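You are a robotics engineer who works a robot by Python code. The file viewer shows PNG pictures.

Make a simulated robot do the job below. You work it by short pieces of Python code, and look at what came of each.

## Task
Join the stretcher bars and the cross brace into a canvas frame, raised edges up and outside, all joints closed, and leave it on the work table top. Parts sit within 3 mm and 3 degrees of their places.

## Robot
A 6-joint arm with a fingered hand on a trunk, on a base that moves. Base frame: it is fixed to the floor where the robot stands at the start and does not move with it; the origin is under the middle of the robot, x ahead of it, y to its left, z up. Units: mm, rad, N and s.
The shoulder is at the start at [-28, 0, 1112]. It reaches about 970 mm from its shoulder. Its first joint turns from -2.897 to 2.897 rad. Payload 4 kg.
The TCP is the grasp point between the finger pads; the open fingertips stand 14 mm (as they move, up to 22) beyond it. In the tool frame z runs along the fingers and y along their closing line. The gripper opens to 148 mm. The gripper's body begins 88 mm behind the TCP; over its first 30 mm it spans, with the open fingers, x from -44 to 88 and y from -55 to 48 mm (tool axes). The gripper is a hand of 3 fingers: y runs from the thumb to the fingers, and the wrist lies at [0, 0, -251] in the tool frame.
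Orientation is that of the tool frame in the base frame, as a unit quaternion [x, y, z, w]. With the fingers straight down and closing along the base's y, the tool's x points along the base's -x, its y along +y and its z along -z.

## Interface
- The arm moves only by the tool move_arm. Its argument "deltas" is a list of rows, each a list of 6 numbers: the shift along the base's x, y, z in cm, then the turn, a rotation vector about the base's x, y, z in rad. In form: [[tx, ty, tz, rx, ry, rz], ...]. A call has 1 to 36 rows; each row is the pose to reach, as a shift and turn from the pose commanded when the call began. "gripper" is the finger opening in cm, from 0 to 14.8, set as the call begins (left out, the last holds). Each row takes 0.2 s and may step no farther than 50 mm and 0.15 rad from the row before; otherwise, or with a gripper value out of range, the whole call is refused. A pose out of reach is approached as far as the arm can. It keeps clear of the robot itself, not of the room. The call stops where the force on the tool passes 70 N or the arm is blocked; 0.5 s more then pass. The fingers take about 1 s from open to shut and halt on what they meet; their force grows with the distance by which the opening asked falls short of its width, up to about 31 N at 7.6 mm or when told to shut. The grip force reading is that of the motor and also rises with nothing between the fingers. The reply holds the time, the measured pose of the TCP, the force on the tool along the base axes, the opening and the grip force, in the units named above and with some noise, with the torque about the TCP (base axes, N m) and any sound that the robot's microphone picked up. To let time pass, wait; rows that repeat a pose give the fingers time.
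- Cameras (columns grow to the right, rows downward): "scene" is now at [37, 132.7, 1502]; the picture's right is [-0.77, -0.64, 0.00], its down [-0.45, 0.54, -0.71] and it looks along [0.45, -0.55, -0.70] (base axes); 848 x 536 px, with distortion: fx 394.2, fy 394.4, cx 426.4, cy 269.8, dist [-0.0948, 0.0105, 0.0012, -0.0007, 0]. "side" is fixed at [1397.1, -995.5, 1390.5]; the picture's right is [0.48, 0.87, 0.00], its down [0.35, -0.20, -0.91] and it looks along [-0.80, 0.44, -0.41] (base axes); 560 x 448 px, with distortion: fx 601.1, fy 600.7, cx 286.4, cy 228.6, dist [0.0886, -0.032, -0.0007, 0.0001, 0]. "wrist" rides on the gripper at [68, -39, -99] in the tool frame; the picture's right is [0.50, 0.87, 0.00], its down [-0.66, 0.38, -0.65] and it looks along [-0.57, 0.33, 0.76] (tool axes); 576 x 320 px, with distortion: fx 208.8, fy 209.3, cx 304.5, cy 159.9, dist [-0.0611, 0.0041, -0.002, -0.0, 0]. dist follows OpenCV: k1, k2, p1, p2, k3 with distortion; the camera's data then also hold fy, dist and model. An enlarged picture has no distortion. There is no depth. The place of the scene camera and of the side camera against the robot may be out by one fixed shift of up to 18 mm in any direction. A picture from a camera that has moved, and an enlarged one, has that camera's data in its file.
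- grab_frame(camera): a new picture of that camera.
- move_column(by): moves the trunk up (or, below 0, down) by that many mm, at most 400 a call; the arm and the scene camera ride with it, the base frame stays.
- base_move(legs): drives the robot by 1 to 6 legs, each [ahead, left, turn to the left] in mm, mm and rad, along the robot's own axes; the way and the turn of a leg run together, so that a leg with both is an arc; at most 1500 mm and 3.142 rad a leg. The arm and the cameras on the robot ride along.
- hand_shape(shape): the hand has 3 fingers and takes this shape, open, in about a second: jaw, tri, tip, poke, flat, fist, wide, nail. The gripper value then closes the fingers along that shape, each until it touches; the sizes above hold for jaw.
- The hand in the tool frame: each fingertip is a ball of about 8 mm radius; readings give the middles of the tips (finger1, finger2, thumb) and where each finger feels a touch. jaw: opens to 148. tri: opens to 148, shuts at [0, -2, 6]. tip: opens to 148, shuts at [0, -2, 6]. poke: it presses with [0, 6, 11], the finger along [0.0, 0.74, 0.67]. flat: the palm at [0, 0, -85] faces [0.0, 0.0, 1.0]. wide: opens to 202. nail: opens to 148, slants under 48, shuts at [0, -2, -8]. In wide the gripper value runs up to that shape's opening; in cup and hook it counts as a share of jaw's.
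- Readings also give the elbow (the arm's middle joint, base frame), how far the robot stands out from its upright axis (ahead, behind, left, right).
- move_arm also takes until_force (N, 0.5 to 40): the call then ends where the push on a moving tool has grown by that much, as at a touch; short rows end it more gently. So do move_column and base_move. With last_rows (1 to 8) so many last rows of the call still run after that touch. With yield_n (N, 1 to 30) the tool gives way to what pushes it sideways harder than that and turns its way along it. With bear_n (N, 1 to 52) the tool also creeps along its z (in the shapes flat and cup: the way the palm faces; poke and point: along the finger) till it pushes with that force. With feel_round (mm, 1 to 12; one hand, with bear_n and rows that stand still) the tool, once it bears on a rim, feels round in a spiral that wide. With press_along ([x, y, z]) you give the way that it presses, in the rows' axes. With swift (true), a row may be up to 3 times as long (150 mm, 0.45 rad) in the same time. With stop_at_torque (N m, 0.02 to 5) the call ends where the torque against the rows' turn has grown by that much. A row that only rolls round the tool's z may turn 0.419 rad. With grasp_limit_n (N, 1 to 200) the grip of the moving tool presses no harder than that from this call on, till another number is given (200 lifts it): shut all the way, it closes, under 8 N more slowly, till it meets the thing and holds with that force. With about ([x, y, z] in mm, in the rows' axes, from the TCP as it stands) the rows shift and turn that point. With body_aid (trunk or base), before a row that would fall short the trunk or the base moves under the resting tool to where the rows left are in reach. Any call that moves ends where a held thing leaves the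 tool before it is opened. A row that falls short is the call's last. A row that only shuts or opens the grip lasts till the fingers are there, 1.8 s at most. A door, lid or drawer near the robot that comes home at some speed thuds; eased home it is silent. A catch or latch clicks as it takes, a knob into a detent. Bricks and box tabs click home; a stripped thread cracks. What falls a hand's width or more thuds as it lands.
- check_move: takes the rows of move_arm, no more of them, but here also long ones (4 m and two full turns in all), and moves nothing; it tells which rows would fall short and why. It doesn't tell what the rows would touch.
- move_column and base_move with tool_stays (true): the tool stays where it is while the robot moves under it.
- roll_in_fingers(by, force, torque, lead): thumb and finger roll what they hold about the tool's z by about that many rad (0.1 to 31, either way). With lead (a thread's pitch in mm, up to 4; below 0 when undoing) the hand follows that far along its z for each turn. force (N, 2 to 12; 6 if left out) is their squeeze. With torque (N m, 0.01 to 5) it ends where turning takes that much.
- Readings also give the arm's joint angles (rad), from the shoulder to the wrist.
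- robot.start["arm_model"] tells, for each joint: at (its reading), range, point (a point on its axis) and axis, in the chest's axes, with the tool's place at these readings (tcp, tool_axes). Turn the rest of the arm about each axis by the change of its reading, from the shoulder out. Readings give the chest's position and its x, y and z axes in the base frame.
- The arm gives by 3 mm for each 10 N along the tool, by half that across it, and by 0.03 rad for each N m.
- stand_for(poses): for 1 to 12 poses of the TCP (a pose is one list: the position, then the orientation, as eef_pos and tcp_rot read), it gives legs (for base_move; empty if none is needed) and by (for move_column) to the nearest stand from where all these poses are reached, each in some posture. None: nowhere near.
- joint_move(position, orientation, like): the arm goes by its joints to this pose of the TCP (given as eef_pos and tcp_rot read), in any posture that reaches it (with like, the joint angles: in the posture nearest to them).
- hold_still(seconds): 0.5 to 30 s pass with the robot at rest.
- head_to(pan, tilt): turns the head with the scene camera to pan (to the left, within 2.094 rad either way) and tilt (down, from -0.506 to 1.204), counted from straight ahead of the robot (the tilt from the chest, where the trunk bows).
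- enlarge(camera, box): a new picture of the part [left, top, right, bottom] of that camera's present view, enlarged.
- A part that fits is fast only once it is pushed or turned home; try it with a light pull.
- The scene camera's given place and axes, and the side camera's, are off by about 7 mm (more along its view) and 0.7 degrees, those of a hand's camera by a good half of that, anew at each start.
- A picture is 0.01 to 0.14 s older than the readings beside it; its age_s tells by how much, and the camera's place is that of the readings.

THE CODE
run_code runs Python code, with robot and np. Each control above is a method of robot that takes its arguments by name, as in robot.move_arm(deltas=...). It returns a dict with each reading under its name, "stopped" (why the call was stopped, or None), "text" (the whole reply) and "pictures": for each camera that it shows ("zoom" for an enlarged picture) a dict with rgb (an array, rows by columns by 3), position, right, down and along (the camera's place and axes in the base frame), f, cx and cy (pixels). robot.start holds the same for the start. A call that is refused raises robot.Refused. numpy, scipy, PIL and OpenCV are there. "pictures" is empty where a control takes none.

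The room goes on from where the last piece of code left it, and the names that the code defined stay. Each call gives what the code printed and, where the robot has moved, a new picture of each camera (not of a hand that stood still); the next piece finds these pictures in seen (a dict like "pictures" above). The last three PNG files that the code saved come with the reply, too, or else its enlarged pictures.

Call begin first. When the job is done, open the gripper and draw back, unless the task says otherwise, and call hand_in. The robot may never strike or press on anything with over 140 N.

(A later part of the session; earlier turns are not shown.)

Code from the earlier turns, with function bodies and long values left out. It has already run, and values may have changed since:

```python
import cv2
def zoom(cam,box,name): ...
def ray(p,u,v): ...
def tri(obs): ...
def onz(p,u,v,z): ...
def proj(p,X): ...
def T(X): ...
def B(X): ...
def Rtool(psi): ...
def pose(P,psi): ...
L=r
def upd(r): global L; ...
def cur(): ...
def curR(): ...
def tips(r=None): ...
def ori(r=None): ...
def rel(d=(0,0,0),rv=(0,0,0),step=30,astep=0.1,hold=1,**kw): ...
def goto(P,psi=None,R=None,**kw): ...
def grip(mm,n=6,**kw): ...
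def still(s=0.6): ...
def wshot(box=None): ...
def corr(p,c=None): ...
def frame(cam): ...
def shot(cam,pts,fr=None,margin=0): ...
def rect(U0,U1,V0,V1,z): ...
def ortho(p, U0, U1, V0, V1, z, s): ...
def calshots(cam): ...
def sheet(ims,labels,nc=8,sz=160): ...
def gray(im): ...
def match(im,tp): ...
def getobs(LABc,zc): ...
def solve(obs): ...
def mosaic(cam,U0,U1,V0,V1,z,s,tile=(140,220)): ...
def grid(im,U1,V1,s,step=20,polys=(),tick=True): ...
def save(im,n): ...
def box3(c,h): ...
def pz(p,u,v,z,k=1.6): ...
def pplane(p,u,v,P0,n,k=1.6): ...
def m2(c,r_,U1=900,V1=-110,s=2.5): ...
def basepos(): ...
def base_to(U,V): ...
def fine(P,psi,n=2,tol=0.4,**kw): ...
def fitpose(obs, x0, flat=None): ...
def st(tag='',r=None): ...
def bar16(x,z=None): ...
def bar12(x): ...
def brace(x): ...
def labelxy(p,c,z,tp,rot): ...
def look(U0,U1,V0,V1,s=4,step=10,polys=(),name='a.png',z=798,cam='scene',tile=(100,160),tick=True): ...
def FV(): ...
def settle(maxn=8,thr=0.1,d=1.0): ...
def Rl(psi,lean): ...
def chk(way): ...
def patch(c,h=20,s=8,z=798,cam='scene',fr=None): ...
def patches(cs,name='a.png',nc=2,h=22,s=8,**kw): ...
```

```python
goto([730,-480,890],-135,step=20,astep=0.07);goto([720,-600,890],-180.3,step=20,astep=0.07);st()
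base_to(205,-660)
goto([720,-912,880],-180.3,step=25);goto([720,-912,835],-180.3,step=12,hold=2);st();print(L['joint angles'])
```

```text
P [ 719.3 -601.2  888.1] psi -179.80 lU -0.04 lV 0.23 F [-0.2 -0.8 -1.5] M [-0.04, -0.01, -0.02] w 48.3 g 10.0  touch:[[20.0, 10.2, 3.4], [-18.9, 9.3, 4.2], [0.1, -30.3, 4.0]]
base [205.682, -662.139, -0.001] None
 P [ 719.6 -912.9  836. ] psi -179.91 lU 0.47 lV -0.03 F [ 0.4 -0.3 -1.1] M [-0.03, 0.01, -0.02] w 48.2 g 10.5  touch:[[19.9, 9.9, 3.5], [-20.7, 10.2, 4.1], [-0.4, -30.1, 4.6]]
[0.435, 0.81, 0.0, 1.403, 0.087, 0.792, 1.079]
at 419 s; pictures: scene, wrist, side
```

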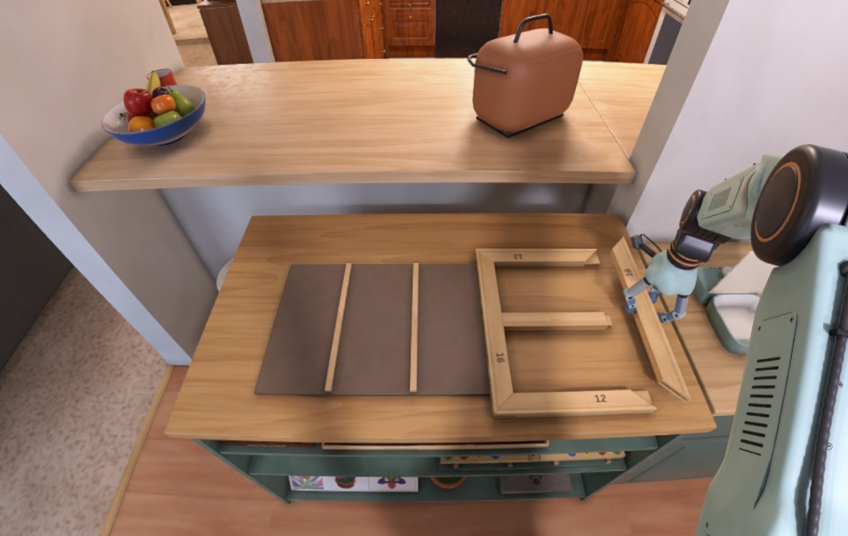

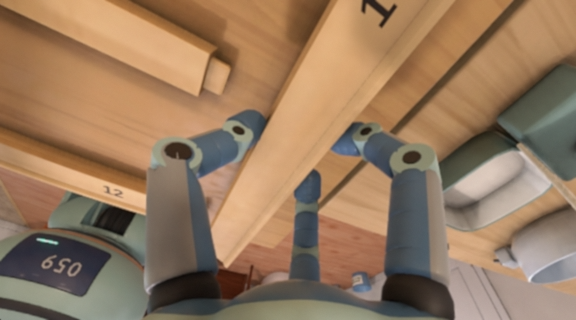

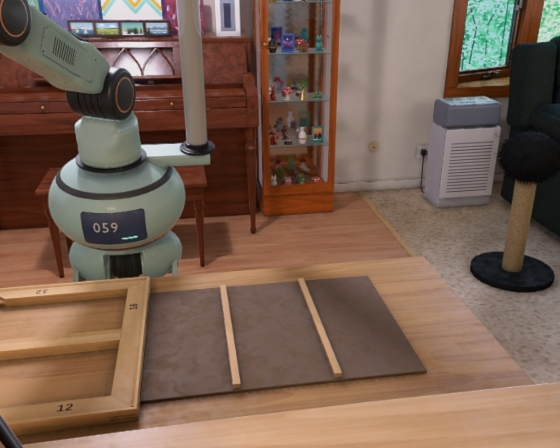

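```python
rel([0,0,803-cur()[2]],step=3,until_force=3,hold=3);st()
settle(maxn=9,thr=-0.1)
im=look(490,950,-960,-780,s=2.4,step=20,tile=(150,200),polys=[bar16(np.array([719,-902,179.74]))])
patches([(880,-880),(558,-880)],name='b.png')
```

```text
P [ 722.4 -913.7  803.9] psi -179.91 lU 0.47 lV -0.03 F [ 0.1 -0.  -0.8] M [0.02, -0.02, 0.03] w 48.8 g 9.9  touch:[[20.2, 10.7, 3.8], [-18.5, 9.4, 3.1], [-0.1, -30.0, 3.7]]
 P [ 721.8 -913.1  802.7] psi -179.91 lU 0.47 lV -0.03 F [ 0.1 -0.1 -1. ] M [-0.01, 0.01, -0.02] w 48.7 g 10.4  touch:[[20.5, 10.6, 2.9], [-18.6, 9.5, 2.8], [-0.5, -30.2, 4.5]]
 P [ 720.8 -912.7  801.8] psi -179.91 lU 0.47 lV -0.03 F [ 0.1 -0.2 -0.9] M [0.02, 0.01, 0.03] w 48.2 g 10.0  touch:[[19.9, 9.7, 2.5], [-18.3, 10.6, 4.0], [0.6, -29.8, 4.0]]
 P [ 721.7 -912.7  801.4] psi -179.91 lU 0.47 lV -0.03 F [-0.1  0.  -0.8] M [-0.03, -0.0, 0.01] w 48.2 g 9.8  touch:[[20.7, 10.6, 3.3], [-18.7, 10.4, 4.0], [0.1, -30.2, 3.9]]
 P [ 720.3 -912.   799.5] psi -179.91 lU 0.47 lV -0.03 F [ 0.2 -0.  -0.9] M [-0.02, -0.02, 0.0] w 48.3 g 9.9  touch:[[19.2, 9.7, 2.7], [-19.5, 10.2, 4.3], [-0.5, -30.2, 4.4]]
 P [ 721.4 -911.8  799.6] psi -179.91 lU 0.47 lV -0.03 F [-0.  -0.1 -1. ] M [0.01, 0.0, 0.01] w 48.3 g 9.8  touch:[[19.5, 10.0, 3.3], [-19.4, 9.8, 4.0], [0.4, -29.4, 4.6]]
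 P [ 722.7 -911.9  797.2] psi -179.91 lU 0.47 lV -0.03 F [ 0.2  0.4 -1. ] M [0.0, 0.02, 0.01] w 48.3 g 10.3  touch:[[19.9, 9.9, 2.6], [-18.3, 10.1, 2.5], [0.0, -29.8, 4.0]]
 P [ 721.8 -912.2  797.5] psi -179.91 lU 0.47 lV -0.03 F [-0.1  0.  -0.8] M [0.0, 0.02, 0.01] w 48.3 g 9.9  touch:[[19.8, 9.9, 2.5], [-18.6, 9.5, 3.3], [-0.1, -29.7, 4.1]]
 P [ 720.8 -912.7  795.9] psi -179.91 lU 0.47 lV -0.03 F [-0.3  0.5 -1.1] M [-0.03, 0.01, 0.0] w 48.3 g 10.3  touch:[[20.1, 10.6, 3.3], [-19.4, 9.5, 2.6], [-0.6, -30.3, 3.7]]
 P [ 720.8 -912.7  795.5] psi -179.91 lU 0.47 lV -0.03 F [-0.   0.1  1.4] M [-0.05, -0.02, 0.03] w 48.3 g 10.0  touch:[[20.3, 10.0, 3.8], [-18.8, 9.8, 3.4], [-0.1, -29.8, 4.7]]
at 433 s; pictures: scene, wrist, side, a.png, b.png
```

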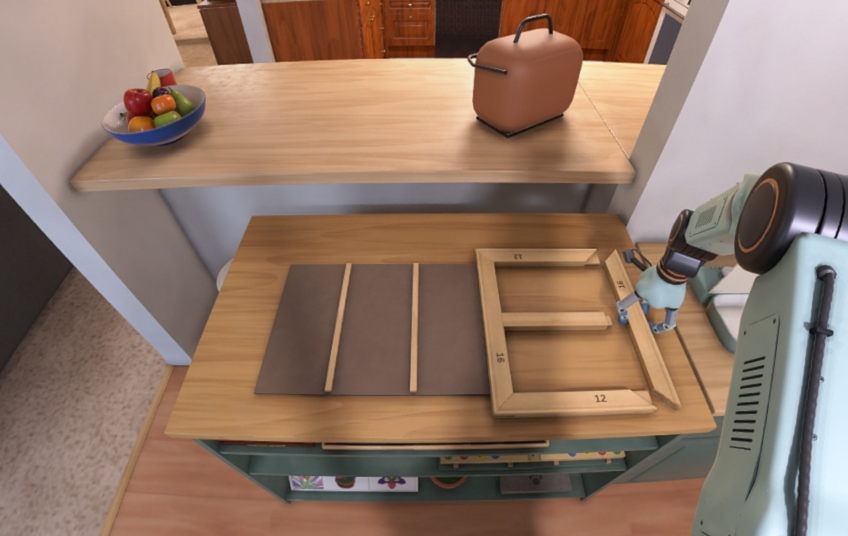

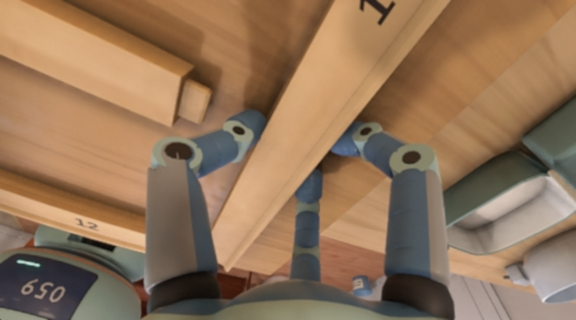

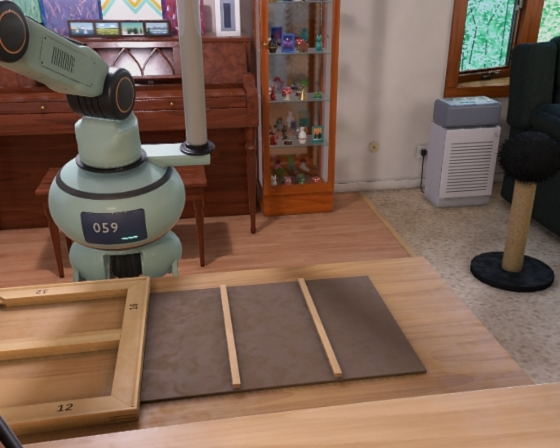

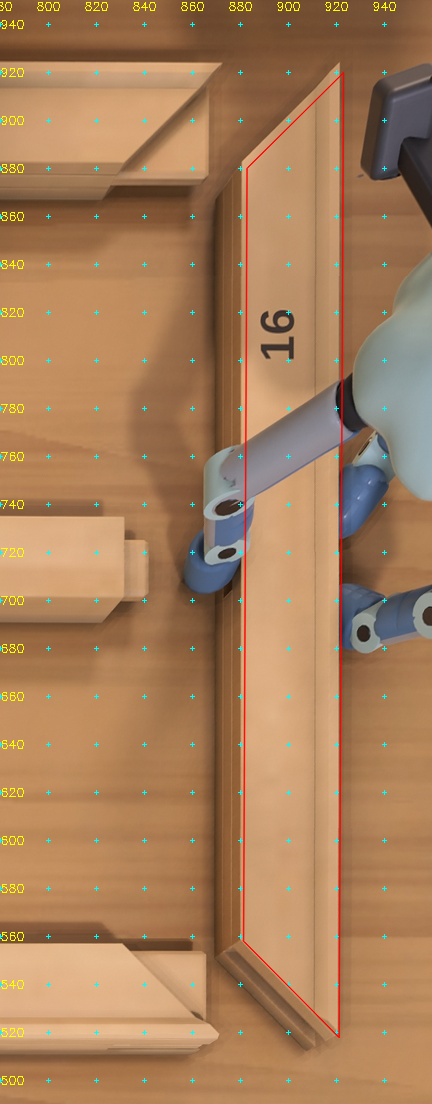

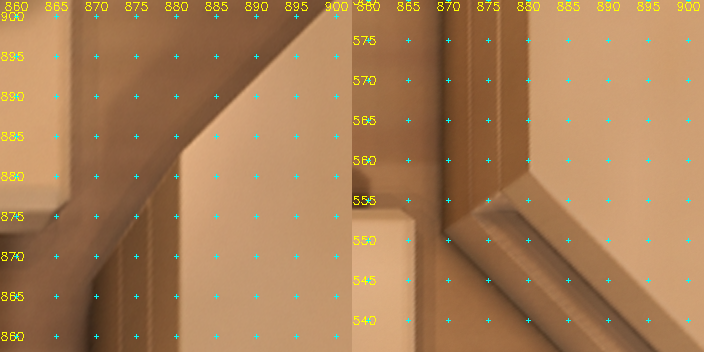

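```python
rel([0,0,0.9],hold=2);st()
grip(56,n=3);grip(68,n=4);st();print(tips())
rel([0,0,0.6],hold=1);rel([-36,0,0],step=6,hold=2);st();print(tips())
grip(45,n=7,grasp_limit_n=10);st('grip');print(L['fingertips'])
patches([(880,-835),(880,-880),(558,-835),(558,-880)],name='b.png')
```

```text
P [ 720.8 -912.7  795.7] psi -179.91 lU 0.47 lV -0.03 F [-0.1  0.   1. ] M [-0.03, -0.01, 0.04] w 48.3 g 10.0  touch:[[20.0, 10.3, 3.3], [-19.2, 10.3, 2.9], [-0.5, -29.6, 3.8]]
 P [ 720.8 -912.7  795.5] psi -179.91 lU 0.47 lV -0.03 F [ 0.1  0.1 -0.1] M [-0.04, -0.0, 0.01] w 68.6 g 0.2 
[[ 755.9 -934.5  790.2]
 [ 684.7 -933.4  789.2]
 [ 720.5 -871.   790.2]]
 P [ 686.  -911.9  796.7] psi -179.91 lU 0.47 lV -0.03 F [0.1 0.1 0.1] M [-0.0, 0.01, 0.02] w 68.6 g 0.0 
[[ 721.  -933.8  791.4]
 [ 649.8 -932.7  790.4]
 [ 685.6 -870.2  791.4]]
grip P [ 685.9 -912.   796.7] psi -179.91 lU 0.45 lV 0.08 F [ 0.2 -0.1  0. ] M [0.02, -0.03, 0.04] w 49.1 g 9.7  touch:[[22.0, 8.5, 4.0], [-22.7, 8.5, 3.5], [-0.2, -31.1, 5.6]]
[[21.7, 14.5, 4.1], [-21.8, 15.1, 4.5], [0.2, -36.6, 6.9]]
at 440 s; pictures: scene, wrist, side, b.png
```

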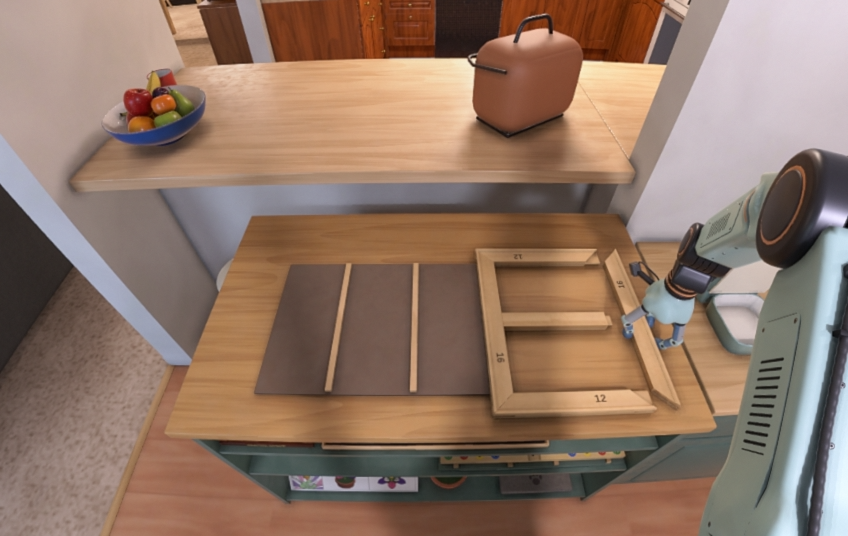

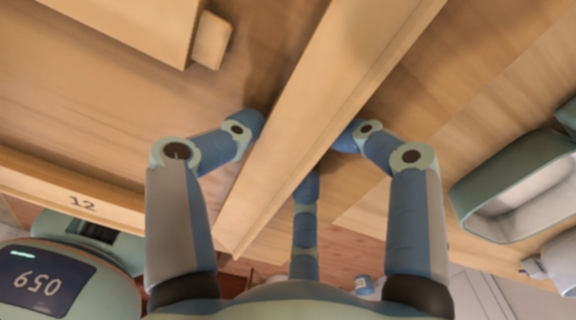

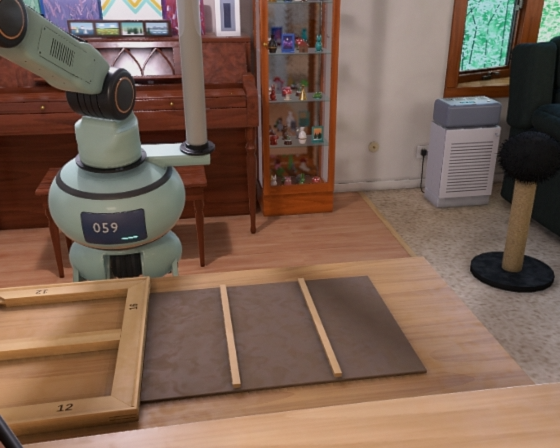

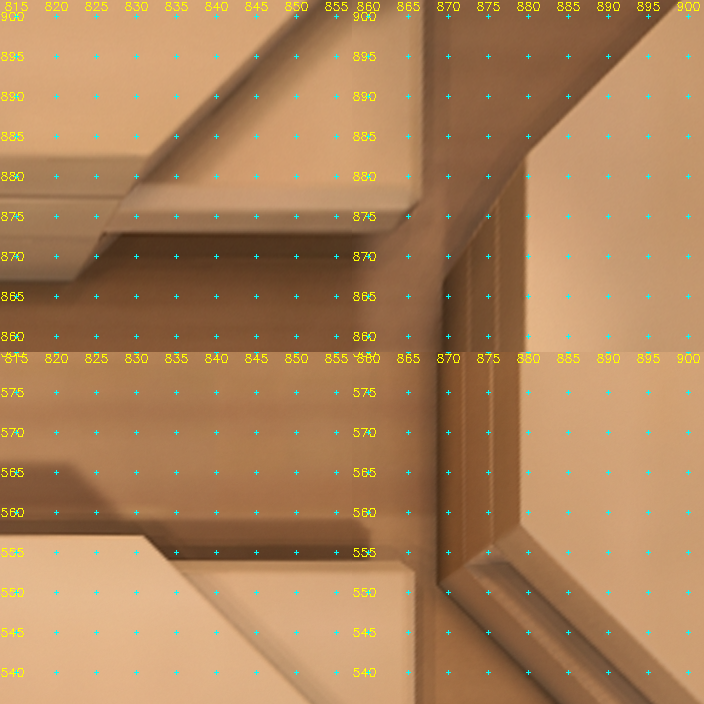

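```python
rel([-1.0,5,-0.3],step=1.7,hold=3);st()
for i in range(5):
    rel([0,3,0],step=1,hold=3);st()
    if L['stopped'] or FV()[1]<-2.0: break
patches([(880,-845),(720,-845),(558,-845),(880,-610),(720,-610),(558,-610)],name='b.png',nc=3,h=26,s=7)
save(cv2.resize(shot('wrist',box3([718,-850,790],[25,25,10]))['rgb'],None,fx=1.6,fy=1.6),'a.png')
```

```text
P [ 684.5 -907.   795.7] psi -179.91 lU 0.45 lV 0.08 F [ 0.3 -1.1  1. ] M [0.05, -0.01, -0.03] w 48.3 g 10.1  touch:[[19.3, 9.8, 4.1], [-19.6, 8.6, 4.8], [0.7, -30.7, 5.7]]
 P [ 683.9 -906.5  797. ] psi 179.95 lU 0.45 lV 0.08 F [-0.1 -0.3  0.8] M [0.05, -0.01, -0.02] w 48.1 g 10.3  touch:[[19.8, 8.5, 4.4], [-19.7, 8.8, 4.1], [0.5, -31.0, 5.9]]
 P [ 683.6 -902.5  796.2] psi -179.91 lU 0.45 lV 0.08 F [ 0.1  0.2 -0. ] M [0.02, -0.02, -0.01] w 49.2 g 9.6  touch:[[19.5, 9.4, 4.0], [-18.2, 8.9, 3.4], [0.0, -30.1, 6.6]]
 P [ 684.1 -899.1  794.8] psi -179.91 lU 0.45 lV 0.08 F [-0.1 -0.1 -0.2] M [0.03, -0.02, 0.02] w 47.8 g 10.0  touch:[[18.7, 8.7, 4.0], [-19.1, 9.1, 3.9], [0.4, -31.4, 6.5]]
 P [ 685.9 -896.   796.4] psi -179.91 lU 0.45 lV 0.08 F [ 0.3 -0.1  0. ] M [0.03, 0.02, -0.06] w 48.0 g 9.3  touch:[[18.9, 10.8, 4.1], [-18.7, 8.8, 4.0], [-0.4, -30.0, 6.0]]
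 P [ 684.1 -892.9  797. ] psi -179.91 lU 0.45 lV 0.08 F [-0.1 -0.5  0.8] M [0.01, 0.03, 0.0] w 48.0 g 10.0  touch:[[19.4, 10.4, 4.0], [-19.4, 9.5, 3.3], [0.5, -29.8, 5.2]]
at 449 s; pictures: scene, wrist, side, b.png, a.png
```

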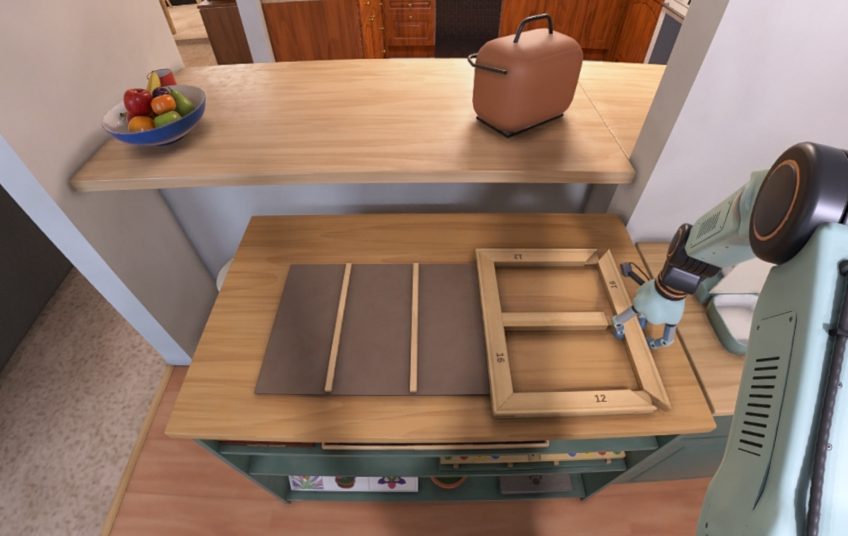

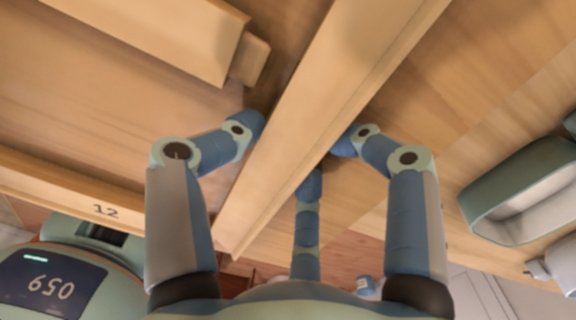

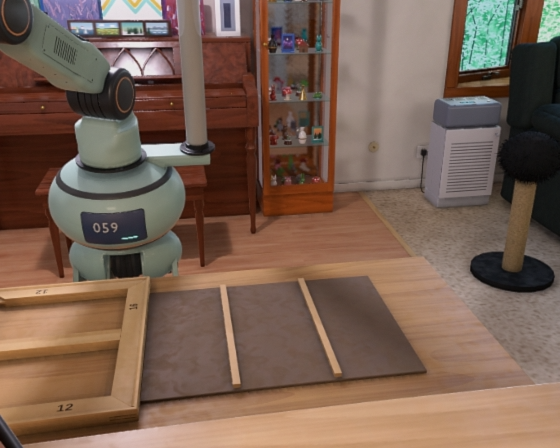

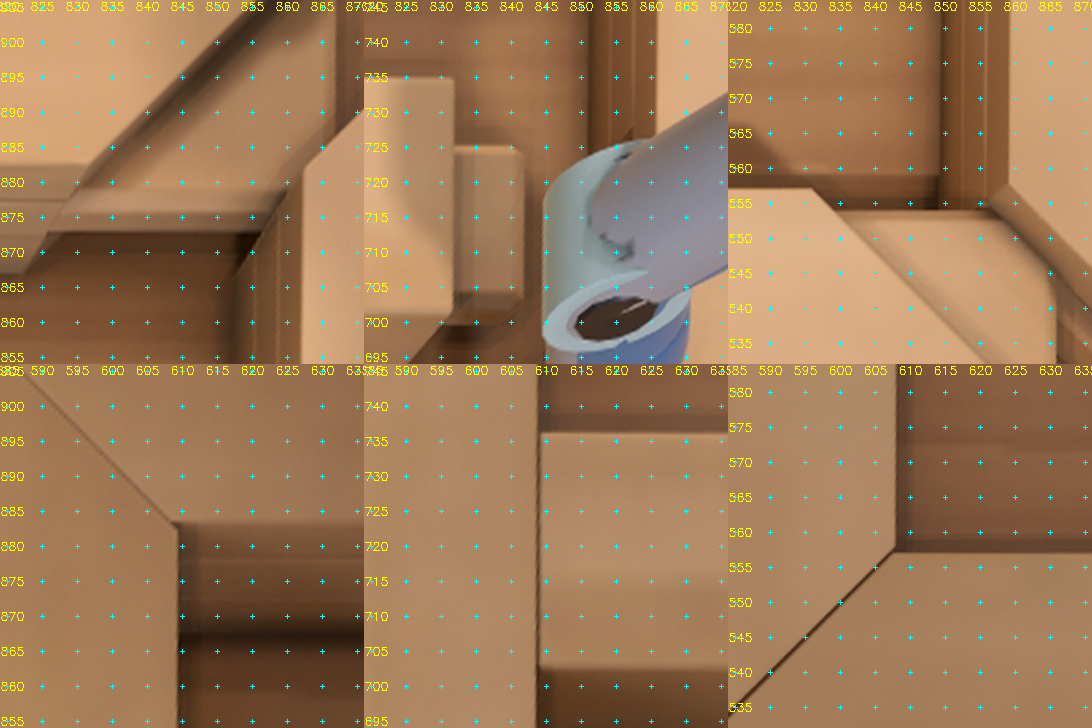

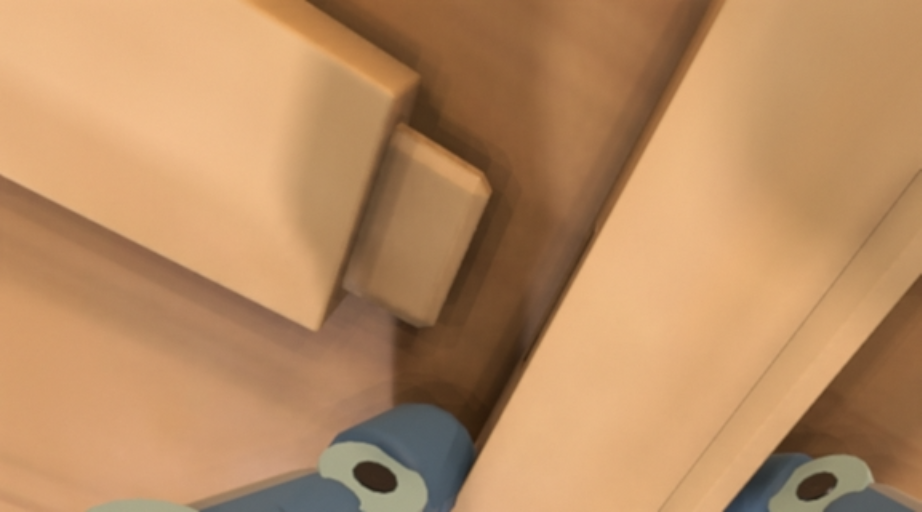

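```python
rel([-0.2,4,0],rv=[0,0,np.radians(0.5)],step=1,hold=3);st()
rel([-0.2,4,0],step=1,hold=3);st()
rel([0,3,0],step=1,hold=3);st()
patches([(880,-845),(720,-845),(558,-845)],name='b.png',nc=3,h=26,s=7)
pw=shot('wrist',box3([718,-845,790],[20,15,8]));save(cv2.resize(pw['rgb'],None,fx=1.6,fy=1.6),'a.png')
save(grid(ortho(pw,690,750,-870,-815,791,12),750,-815,12,step=5),'c.png')
```

```text
P [ 683.4 -888.8  796. ] psi -179.58 lU 0.34 lV 0.06 F [ 0.4 -0.9 -0.1] M [0.07, -0.01, -0.02] w 47.9 g 10.0  touch:[[17.9, 10.2, 4.0], [-19.7, 10.3, 4.2], [-0.2, -29.5, 5.8]]
 P [ 684.8 -885.6  796.4] psi -179.58 lU 0.34 lV 0.06 F [-0.2 -0.9 -0.2] M [0.02, -0.02, -0.05] w 47.8 g 10.3  touch:[[17.7, 9.5, 3.5], [-17.9, 10.1, 2.9], [0.1, -29.9, 6.0]]
 P [ 684.4 -882.5  797.3] psi -179.58 lU 0.34 lV 0.06 F [-0.4 -0.8 -0.1] M [0.01, 0.01, -0.03] w 47.9 g 10.0  touch:[[17.8, 9.5, 2.8], [-17.6, 10.0, 3.4], [-0.3, -29.5, 5.8]]
at 453 s; pictures: scene, wrist, side, b.png, a.png, c.png
```

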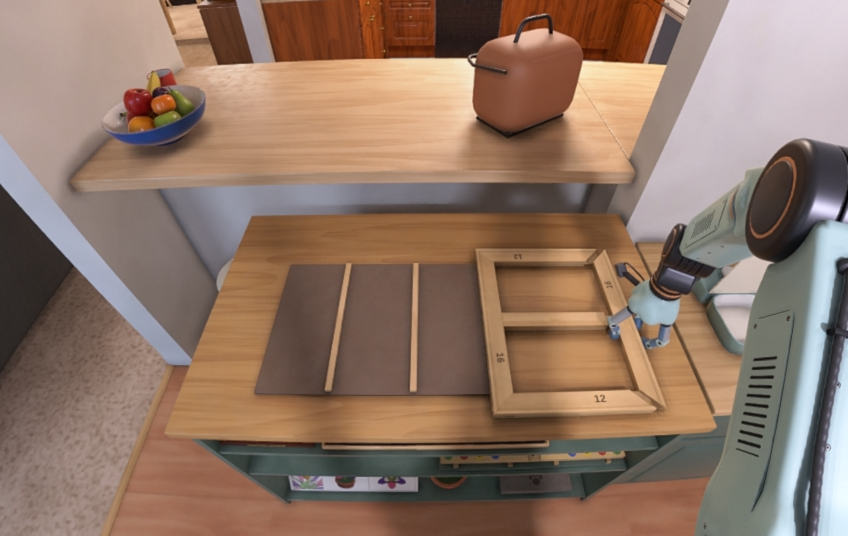

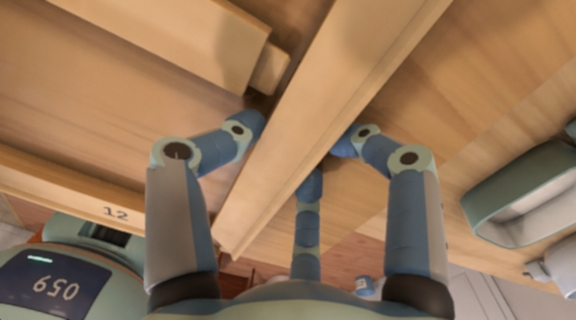

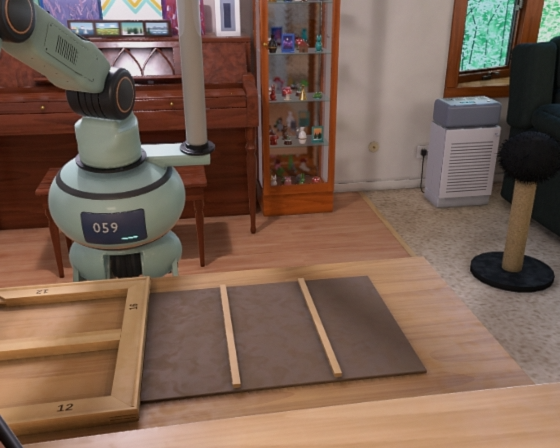

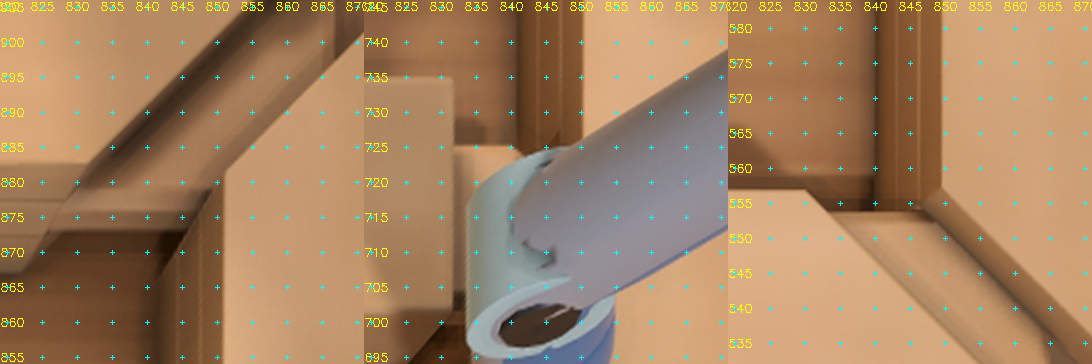

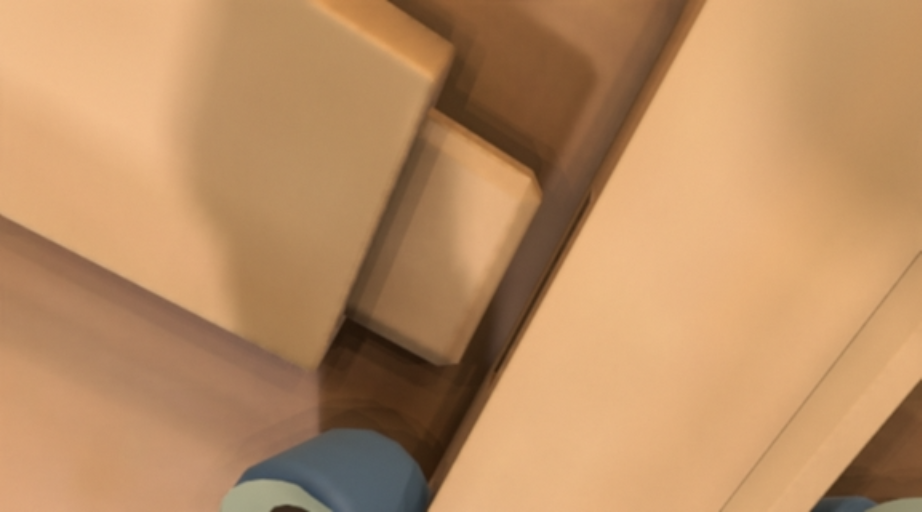

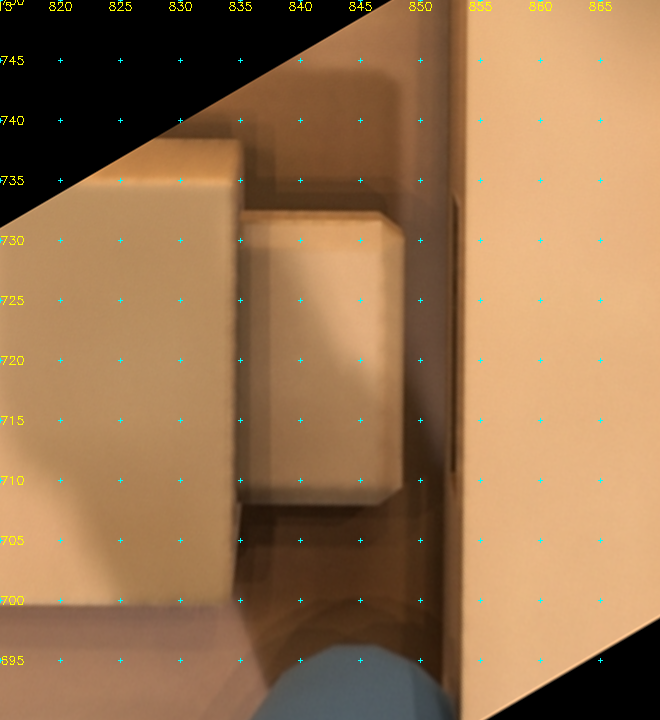

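```python
rel([-0.4,2,0],rv=[0,0,np.radians(0.15)],step=1,hold=3);st()
for i in range(7):
    rel([0,2,0],step=1,hold=3);st()
    if L['stopped'] or FV()[1]<-2.5: break
patches([(880,-845),(720,-845),(558,-845),(880,-610),(720,-610),(558,-610)],name='b.png',nc=3,h=26,s=7)
pw=shot('wrist',box3([718,-835,790],[20,15,8]));save(cv2.resize(pw['rgb'],None,fx=1.6,fy=1.6),'a.png')
```

```text
P [ 683.4 -878.6  796.6] psi -179.58 lU 0.34 lV 0.06 F [ 0.6 -1.  -0.2] M [0.03, 0.04, -0.03] w 47.8 g 10.2  touch:[[18.0, 10.8, 2.6], [-17.7, 10.8, 3.0], [0.2, -29.7, 6.0]]
 P [ 682.7 -876.9  796.2] psi -179.58 lU 0.34 lV 0.06 F [-0.4 -1.3  0.2] M [0.01, -0.01, -0.05] w 48.1 g 9.6  touch:[[18.4, 10.3, 3.1], [-18.3, 9.8, 3.5], [-0.4, -29.9, 5.3]]
 P [ 683.4 -875.9  797.1] psi -179.58 lU 0.34 lV 0.06 F [-0.  -0.8 -0. ] M [0.03, -0.02, -0.05] w 47.6 g 10.6  touch:[[17.8, 9.6, 4.8], [-17.8, 9.8, 3.3], [-0.8, -29.8, 6.3]]
 P [ 684.6 -874.9  795.8] psi -179.58 lU 0.34 lV 0.06 F [-0.3 -1.  -0.3] M [0.03, 0.03, -0.02] w 47.3 g 9.5  touch:[[17.6, 10.1, 4.6], [-17.9, 10.7, 4.0], [0.5, -29.9, 5.9]]
 P [ 685.1 -873.2  796.6] psi -179.58 lU 0.34 lV 0.06 F [-0.  -1.2 -0.3] M [0.04, 0.0, -0.06] w 47.3 g 9.6  touch:[[18.0, 10.3, 3.0], [-18.3, 9.5, 3.7], [-0.1, -29.6, 6.4]]
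 P [ 683.7 -869.8  796.1] psi -179.58 lU 0.34 lV 0.06 F [ 0.3 -1.1  0.4] M [0.05, 0.02, -0.08] w 47.3 g 10.0  touch:[[18.0, 10.2, 3.3], [-18.6, 10.2, 3.7], [0.4, -30.1, 5.7]]
 P [ 682.7 -867.5  795.7] psi -179.58 lU 0.34 lV 0.06 F [-0.2 -1.1 -0.3] M [0.01, -0.03, -0.07] w 47.3 g 9.8  touch:[[18.1, 10.0, 3.6], [-18.8, 9.7, 4.1], [0.2, -29.9, 6.0]]
 P [ 684.3 -866.3  797.1] psi -179.58 lU 0.34 lV 0.06 F [ 0.2 -1.3  0.1] M [0.04, 0.0, -0.07] w 47.3 g 9.4  touch:[[17.7, 10.0, 3.9], [-18.5, 9.5, 4.0], [0.3, -30.6, 6.4]]
at 462 s; pictures: scene, wrist, side, b.png, a.png
```

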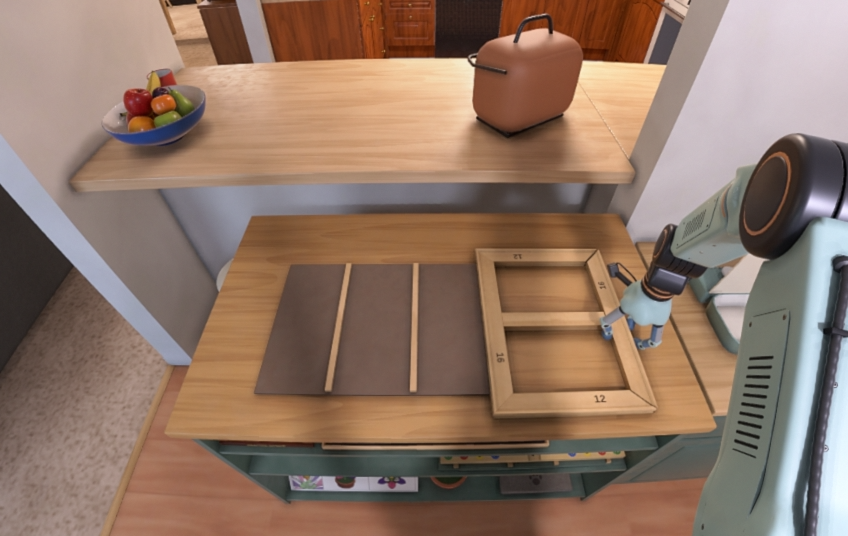

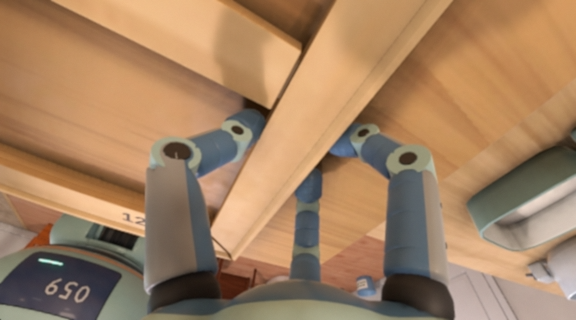

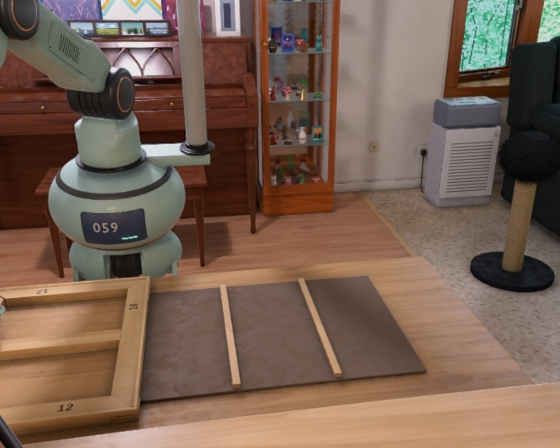

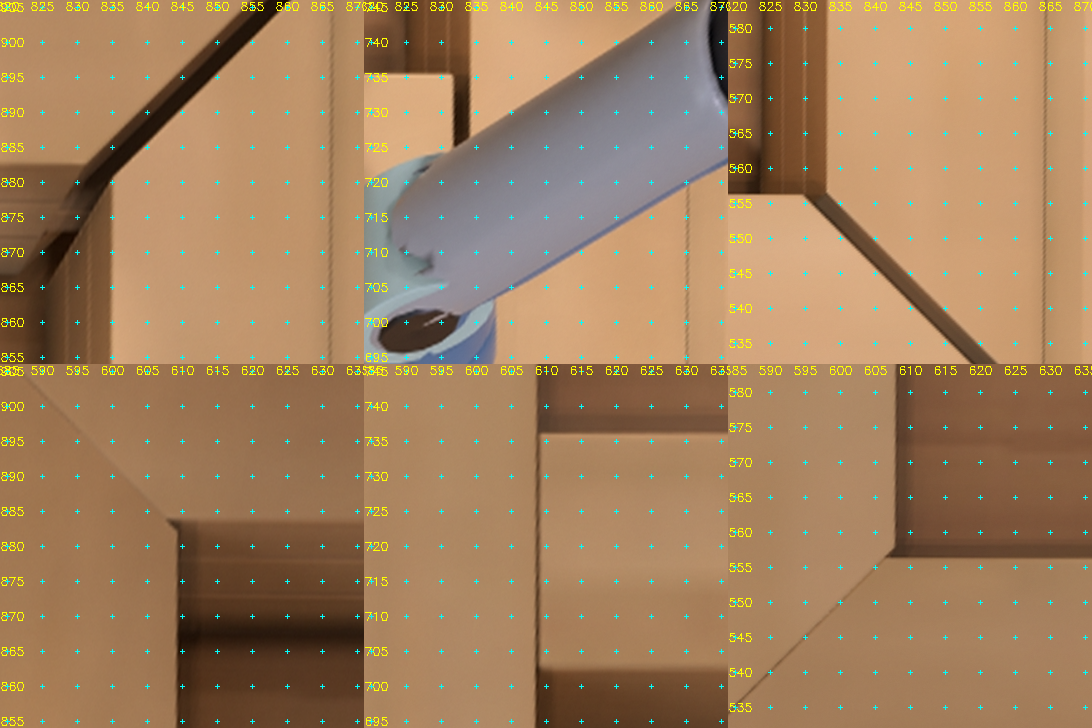

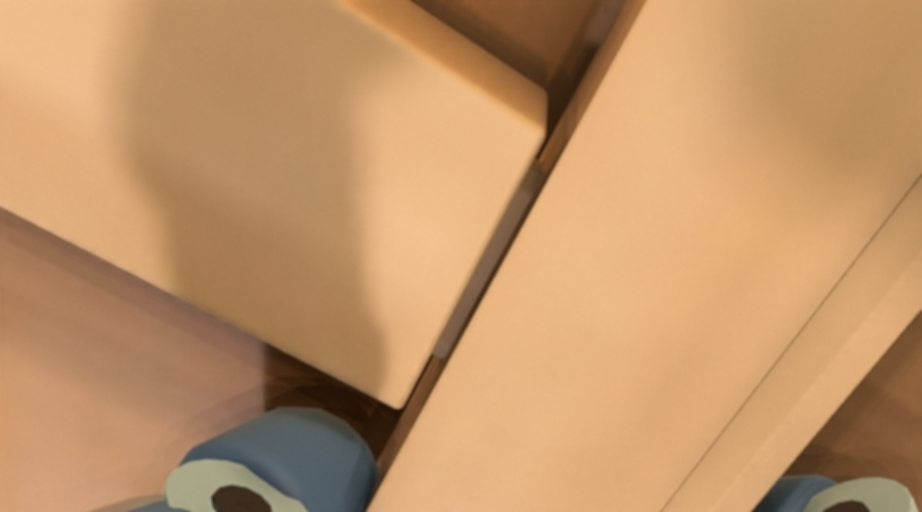

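```python
rel([0.2,1.5,0],rv=[0,0,np.radians(0.2)],step=0.8,hold=3);st()
for i in range(7):
    rel([0,0.7,0],step=1,hold=3);st()
    if L['stopped'] or FV()[1]<-3.6: break
patches([(890,-845),(720,-845),(550,-845),(890,-600),(720,-610),(550,-600)],name='b.png',nc=3,h=26,s=7)
pw=shot('wrist',box3([718,-835,790],[20,15,8]));save(cv2.resize(pw['rgb'],None,fx=1.6,fy=1.6),'a.png')
```

```text
P [ 683.2 -864.4  795.4] psi -179.58 lU 0.34 lV 0.06 F [-0.2 -1.3 -0. ] M [0.04, -0.04, -0.03] w 47.4 g 10.1  touch:[[17.8, 10.1, 4.4], [-17.4, 10.3, 3.9], [0.1, -29.8, 6.6]]
 P [ 683.2 -864.4  795.3] psi -179.58 lU 0.34 lV 0.06 F [ 0.1 -1.1  0. ] M [0.04, -0.01, -0.09] w 47.6 g 10.3  touch:[[18.2, 9.9, 3.9], [-18.2, 10.2, 2.6], [0.4, -30.2, 5.9]]
 P [ 683.2 -863.5  795.7] psi -179.58 lU 0.34 lV 0.06 F [-0.2 -1.8  0.1] M [0.05, -0.01, -0.06] w 47.6 g 10.3  touch:[[17.7, 9.9, 4.7], [-17.7, 10.0, 4.7], [-0.1, -29.8, 5.9]]
 P [ 683.2 -863.3  795.7] psi -179.58 lU 0.34 lV 0.06 F [ 0.  -3.3  0. ] M [0.02, 0.04, -0.07] w 47.6 g 9.7  touch:[[18.8, 9.8, 3.7], [-17.7, 9.6, 3.7], [-0.5, -30.2, 6.0]]
 P [ 682.2 -863.5  795.8] psi -179.69 lU 0.34 lV 0.06 F [-0.4 -3.8 -0. ] M [0.02, -0.02, -0.07] w 47.6 g 10.3  touch:[[18.2, 11.1, 3.8], [-17.7, 10.1, 4.2], [-0.3, -30.0, 5.7]]
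at 467 s; pictures: scene, wrist, side, b.png, a.png
```

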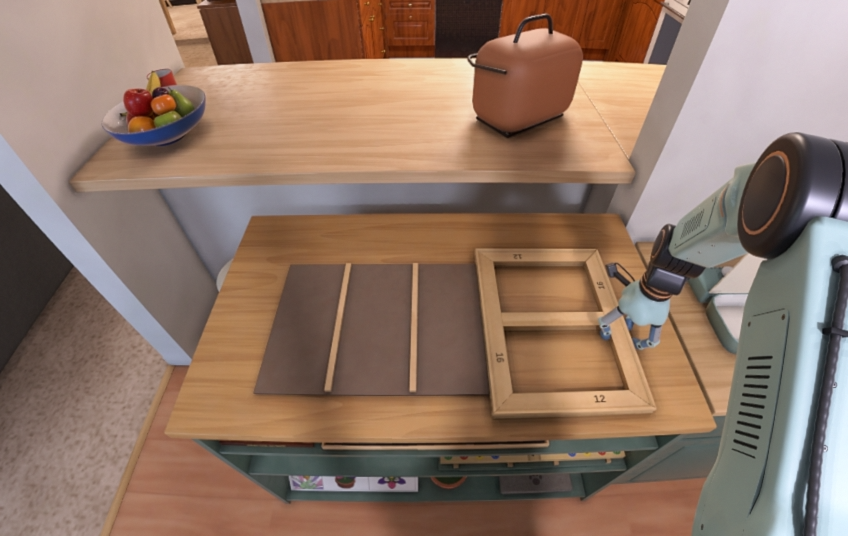

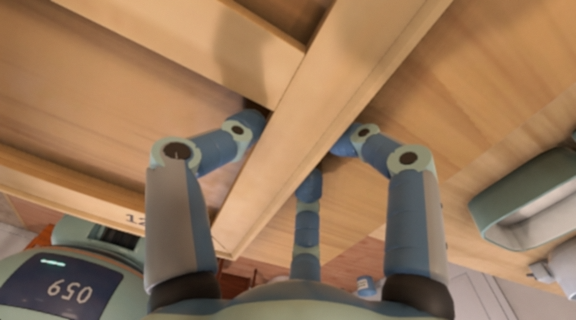

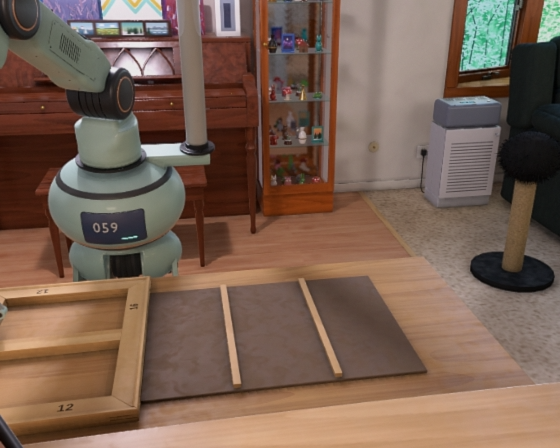

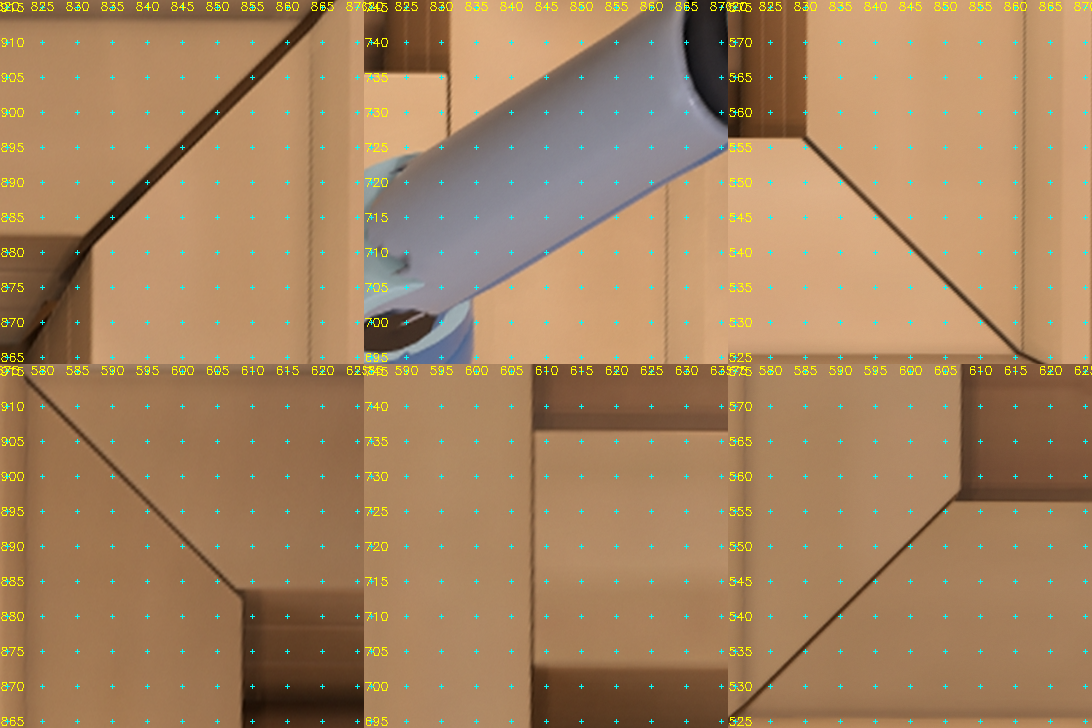

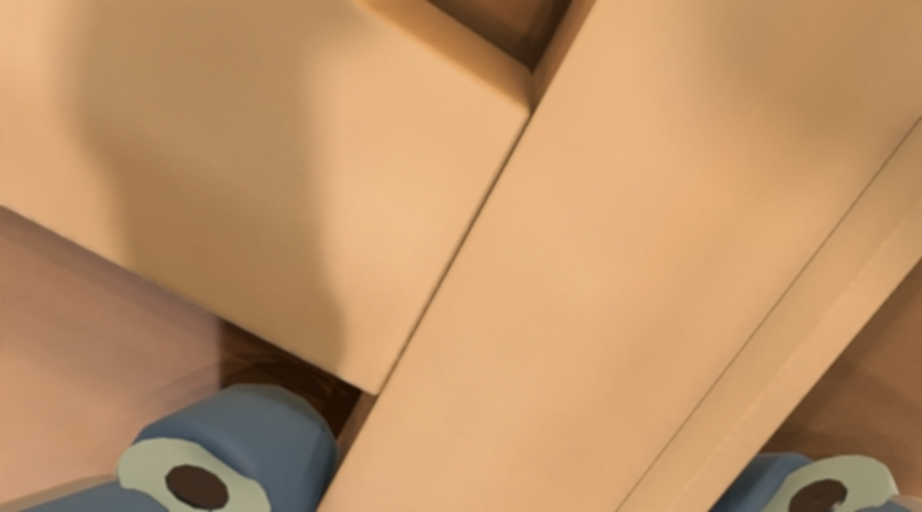

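```python
rel([0,-0.9,0.5],hold=2);st()
grip(56,n=3);grip(66,n=4);st();rel([0,0,60],step=12)
goto([600,-950,940],-150);still()
def joints(name='b.png'): patches([(898,-595),(720,-610),(542,-595),(898,-845),(720,-830),(542,-845)],name=name,nc=3,h=30,s=6)
joints()
im=look(490,950,-900,-540,s=2.2,step=20,tile=(150,200),tick=False)
```

```text
P [ 682.2 -863.4  796.2] psi -179.58 lU 0.34 lV 0.06 F [-0.7 -3.1  0.5] M [0.02, 0.01, -0.05] w 47.6 g 9.8  touch:[[17.5, 9.9, 3.6], [-17.1, 9.8, 4.1], [0.0, -29.9, 6.4]]
 P [ 683.3 -861.9  797. ] psi -179.46 lU 0.34 lV 0.06 F [-0.  -0.1  0. ] M [-0.01, -0.01, -0.04] w 66.1 g 0.0
at 474 s; pictures: scene, wrist, side, b.png, a.png
```

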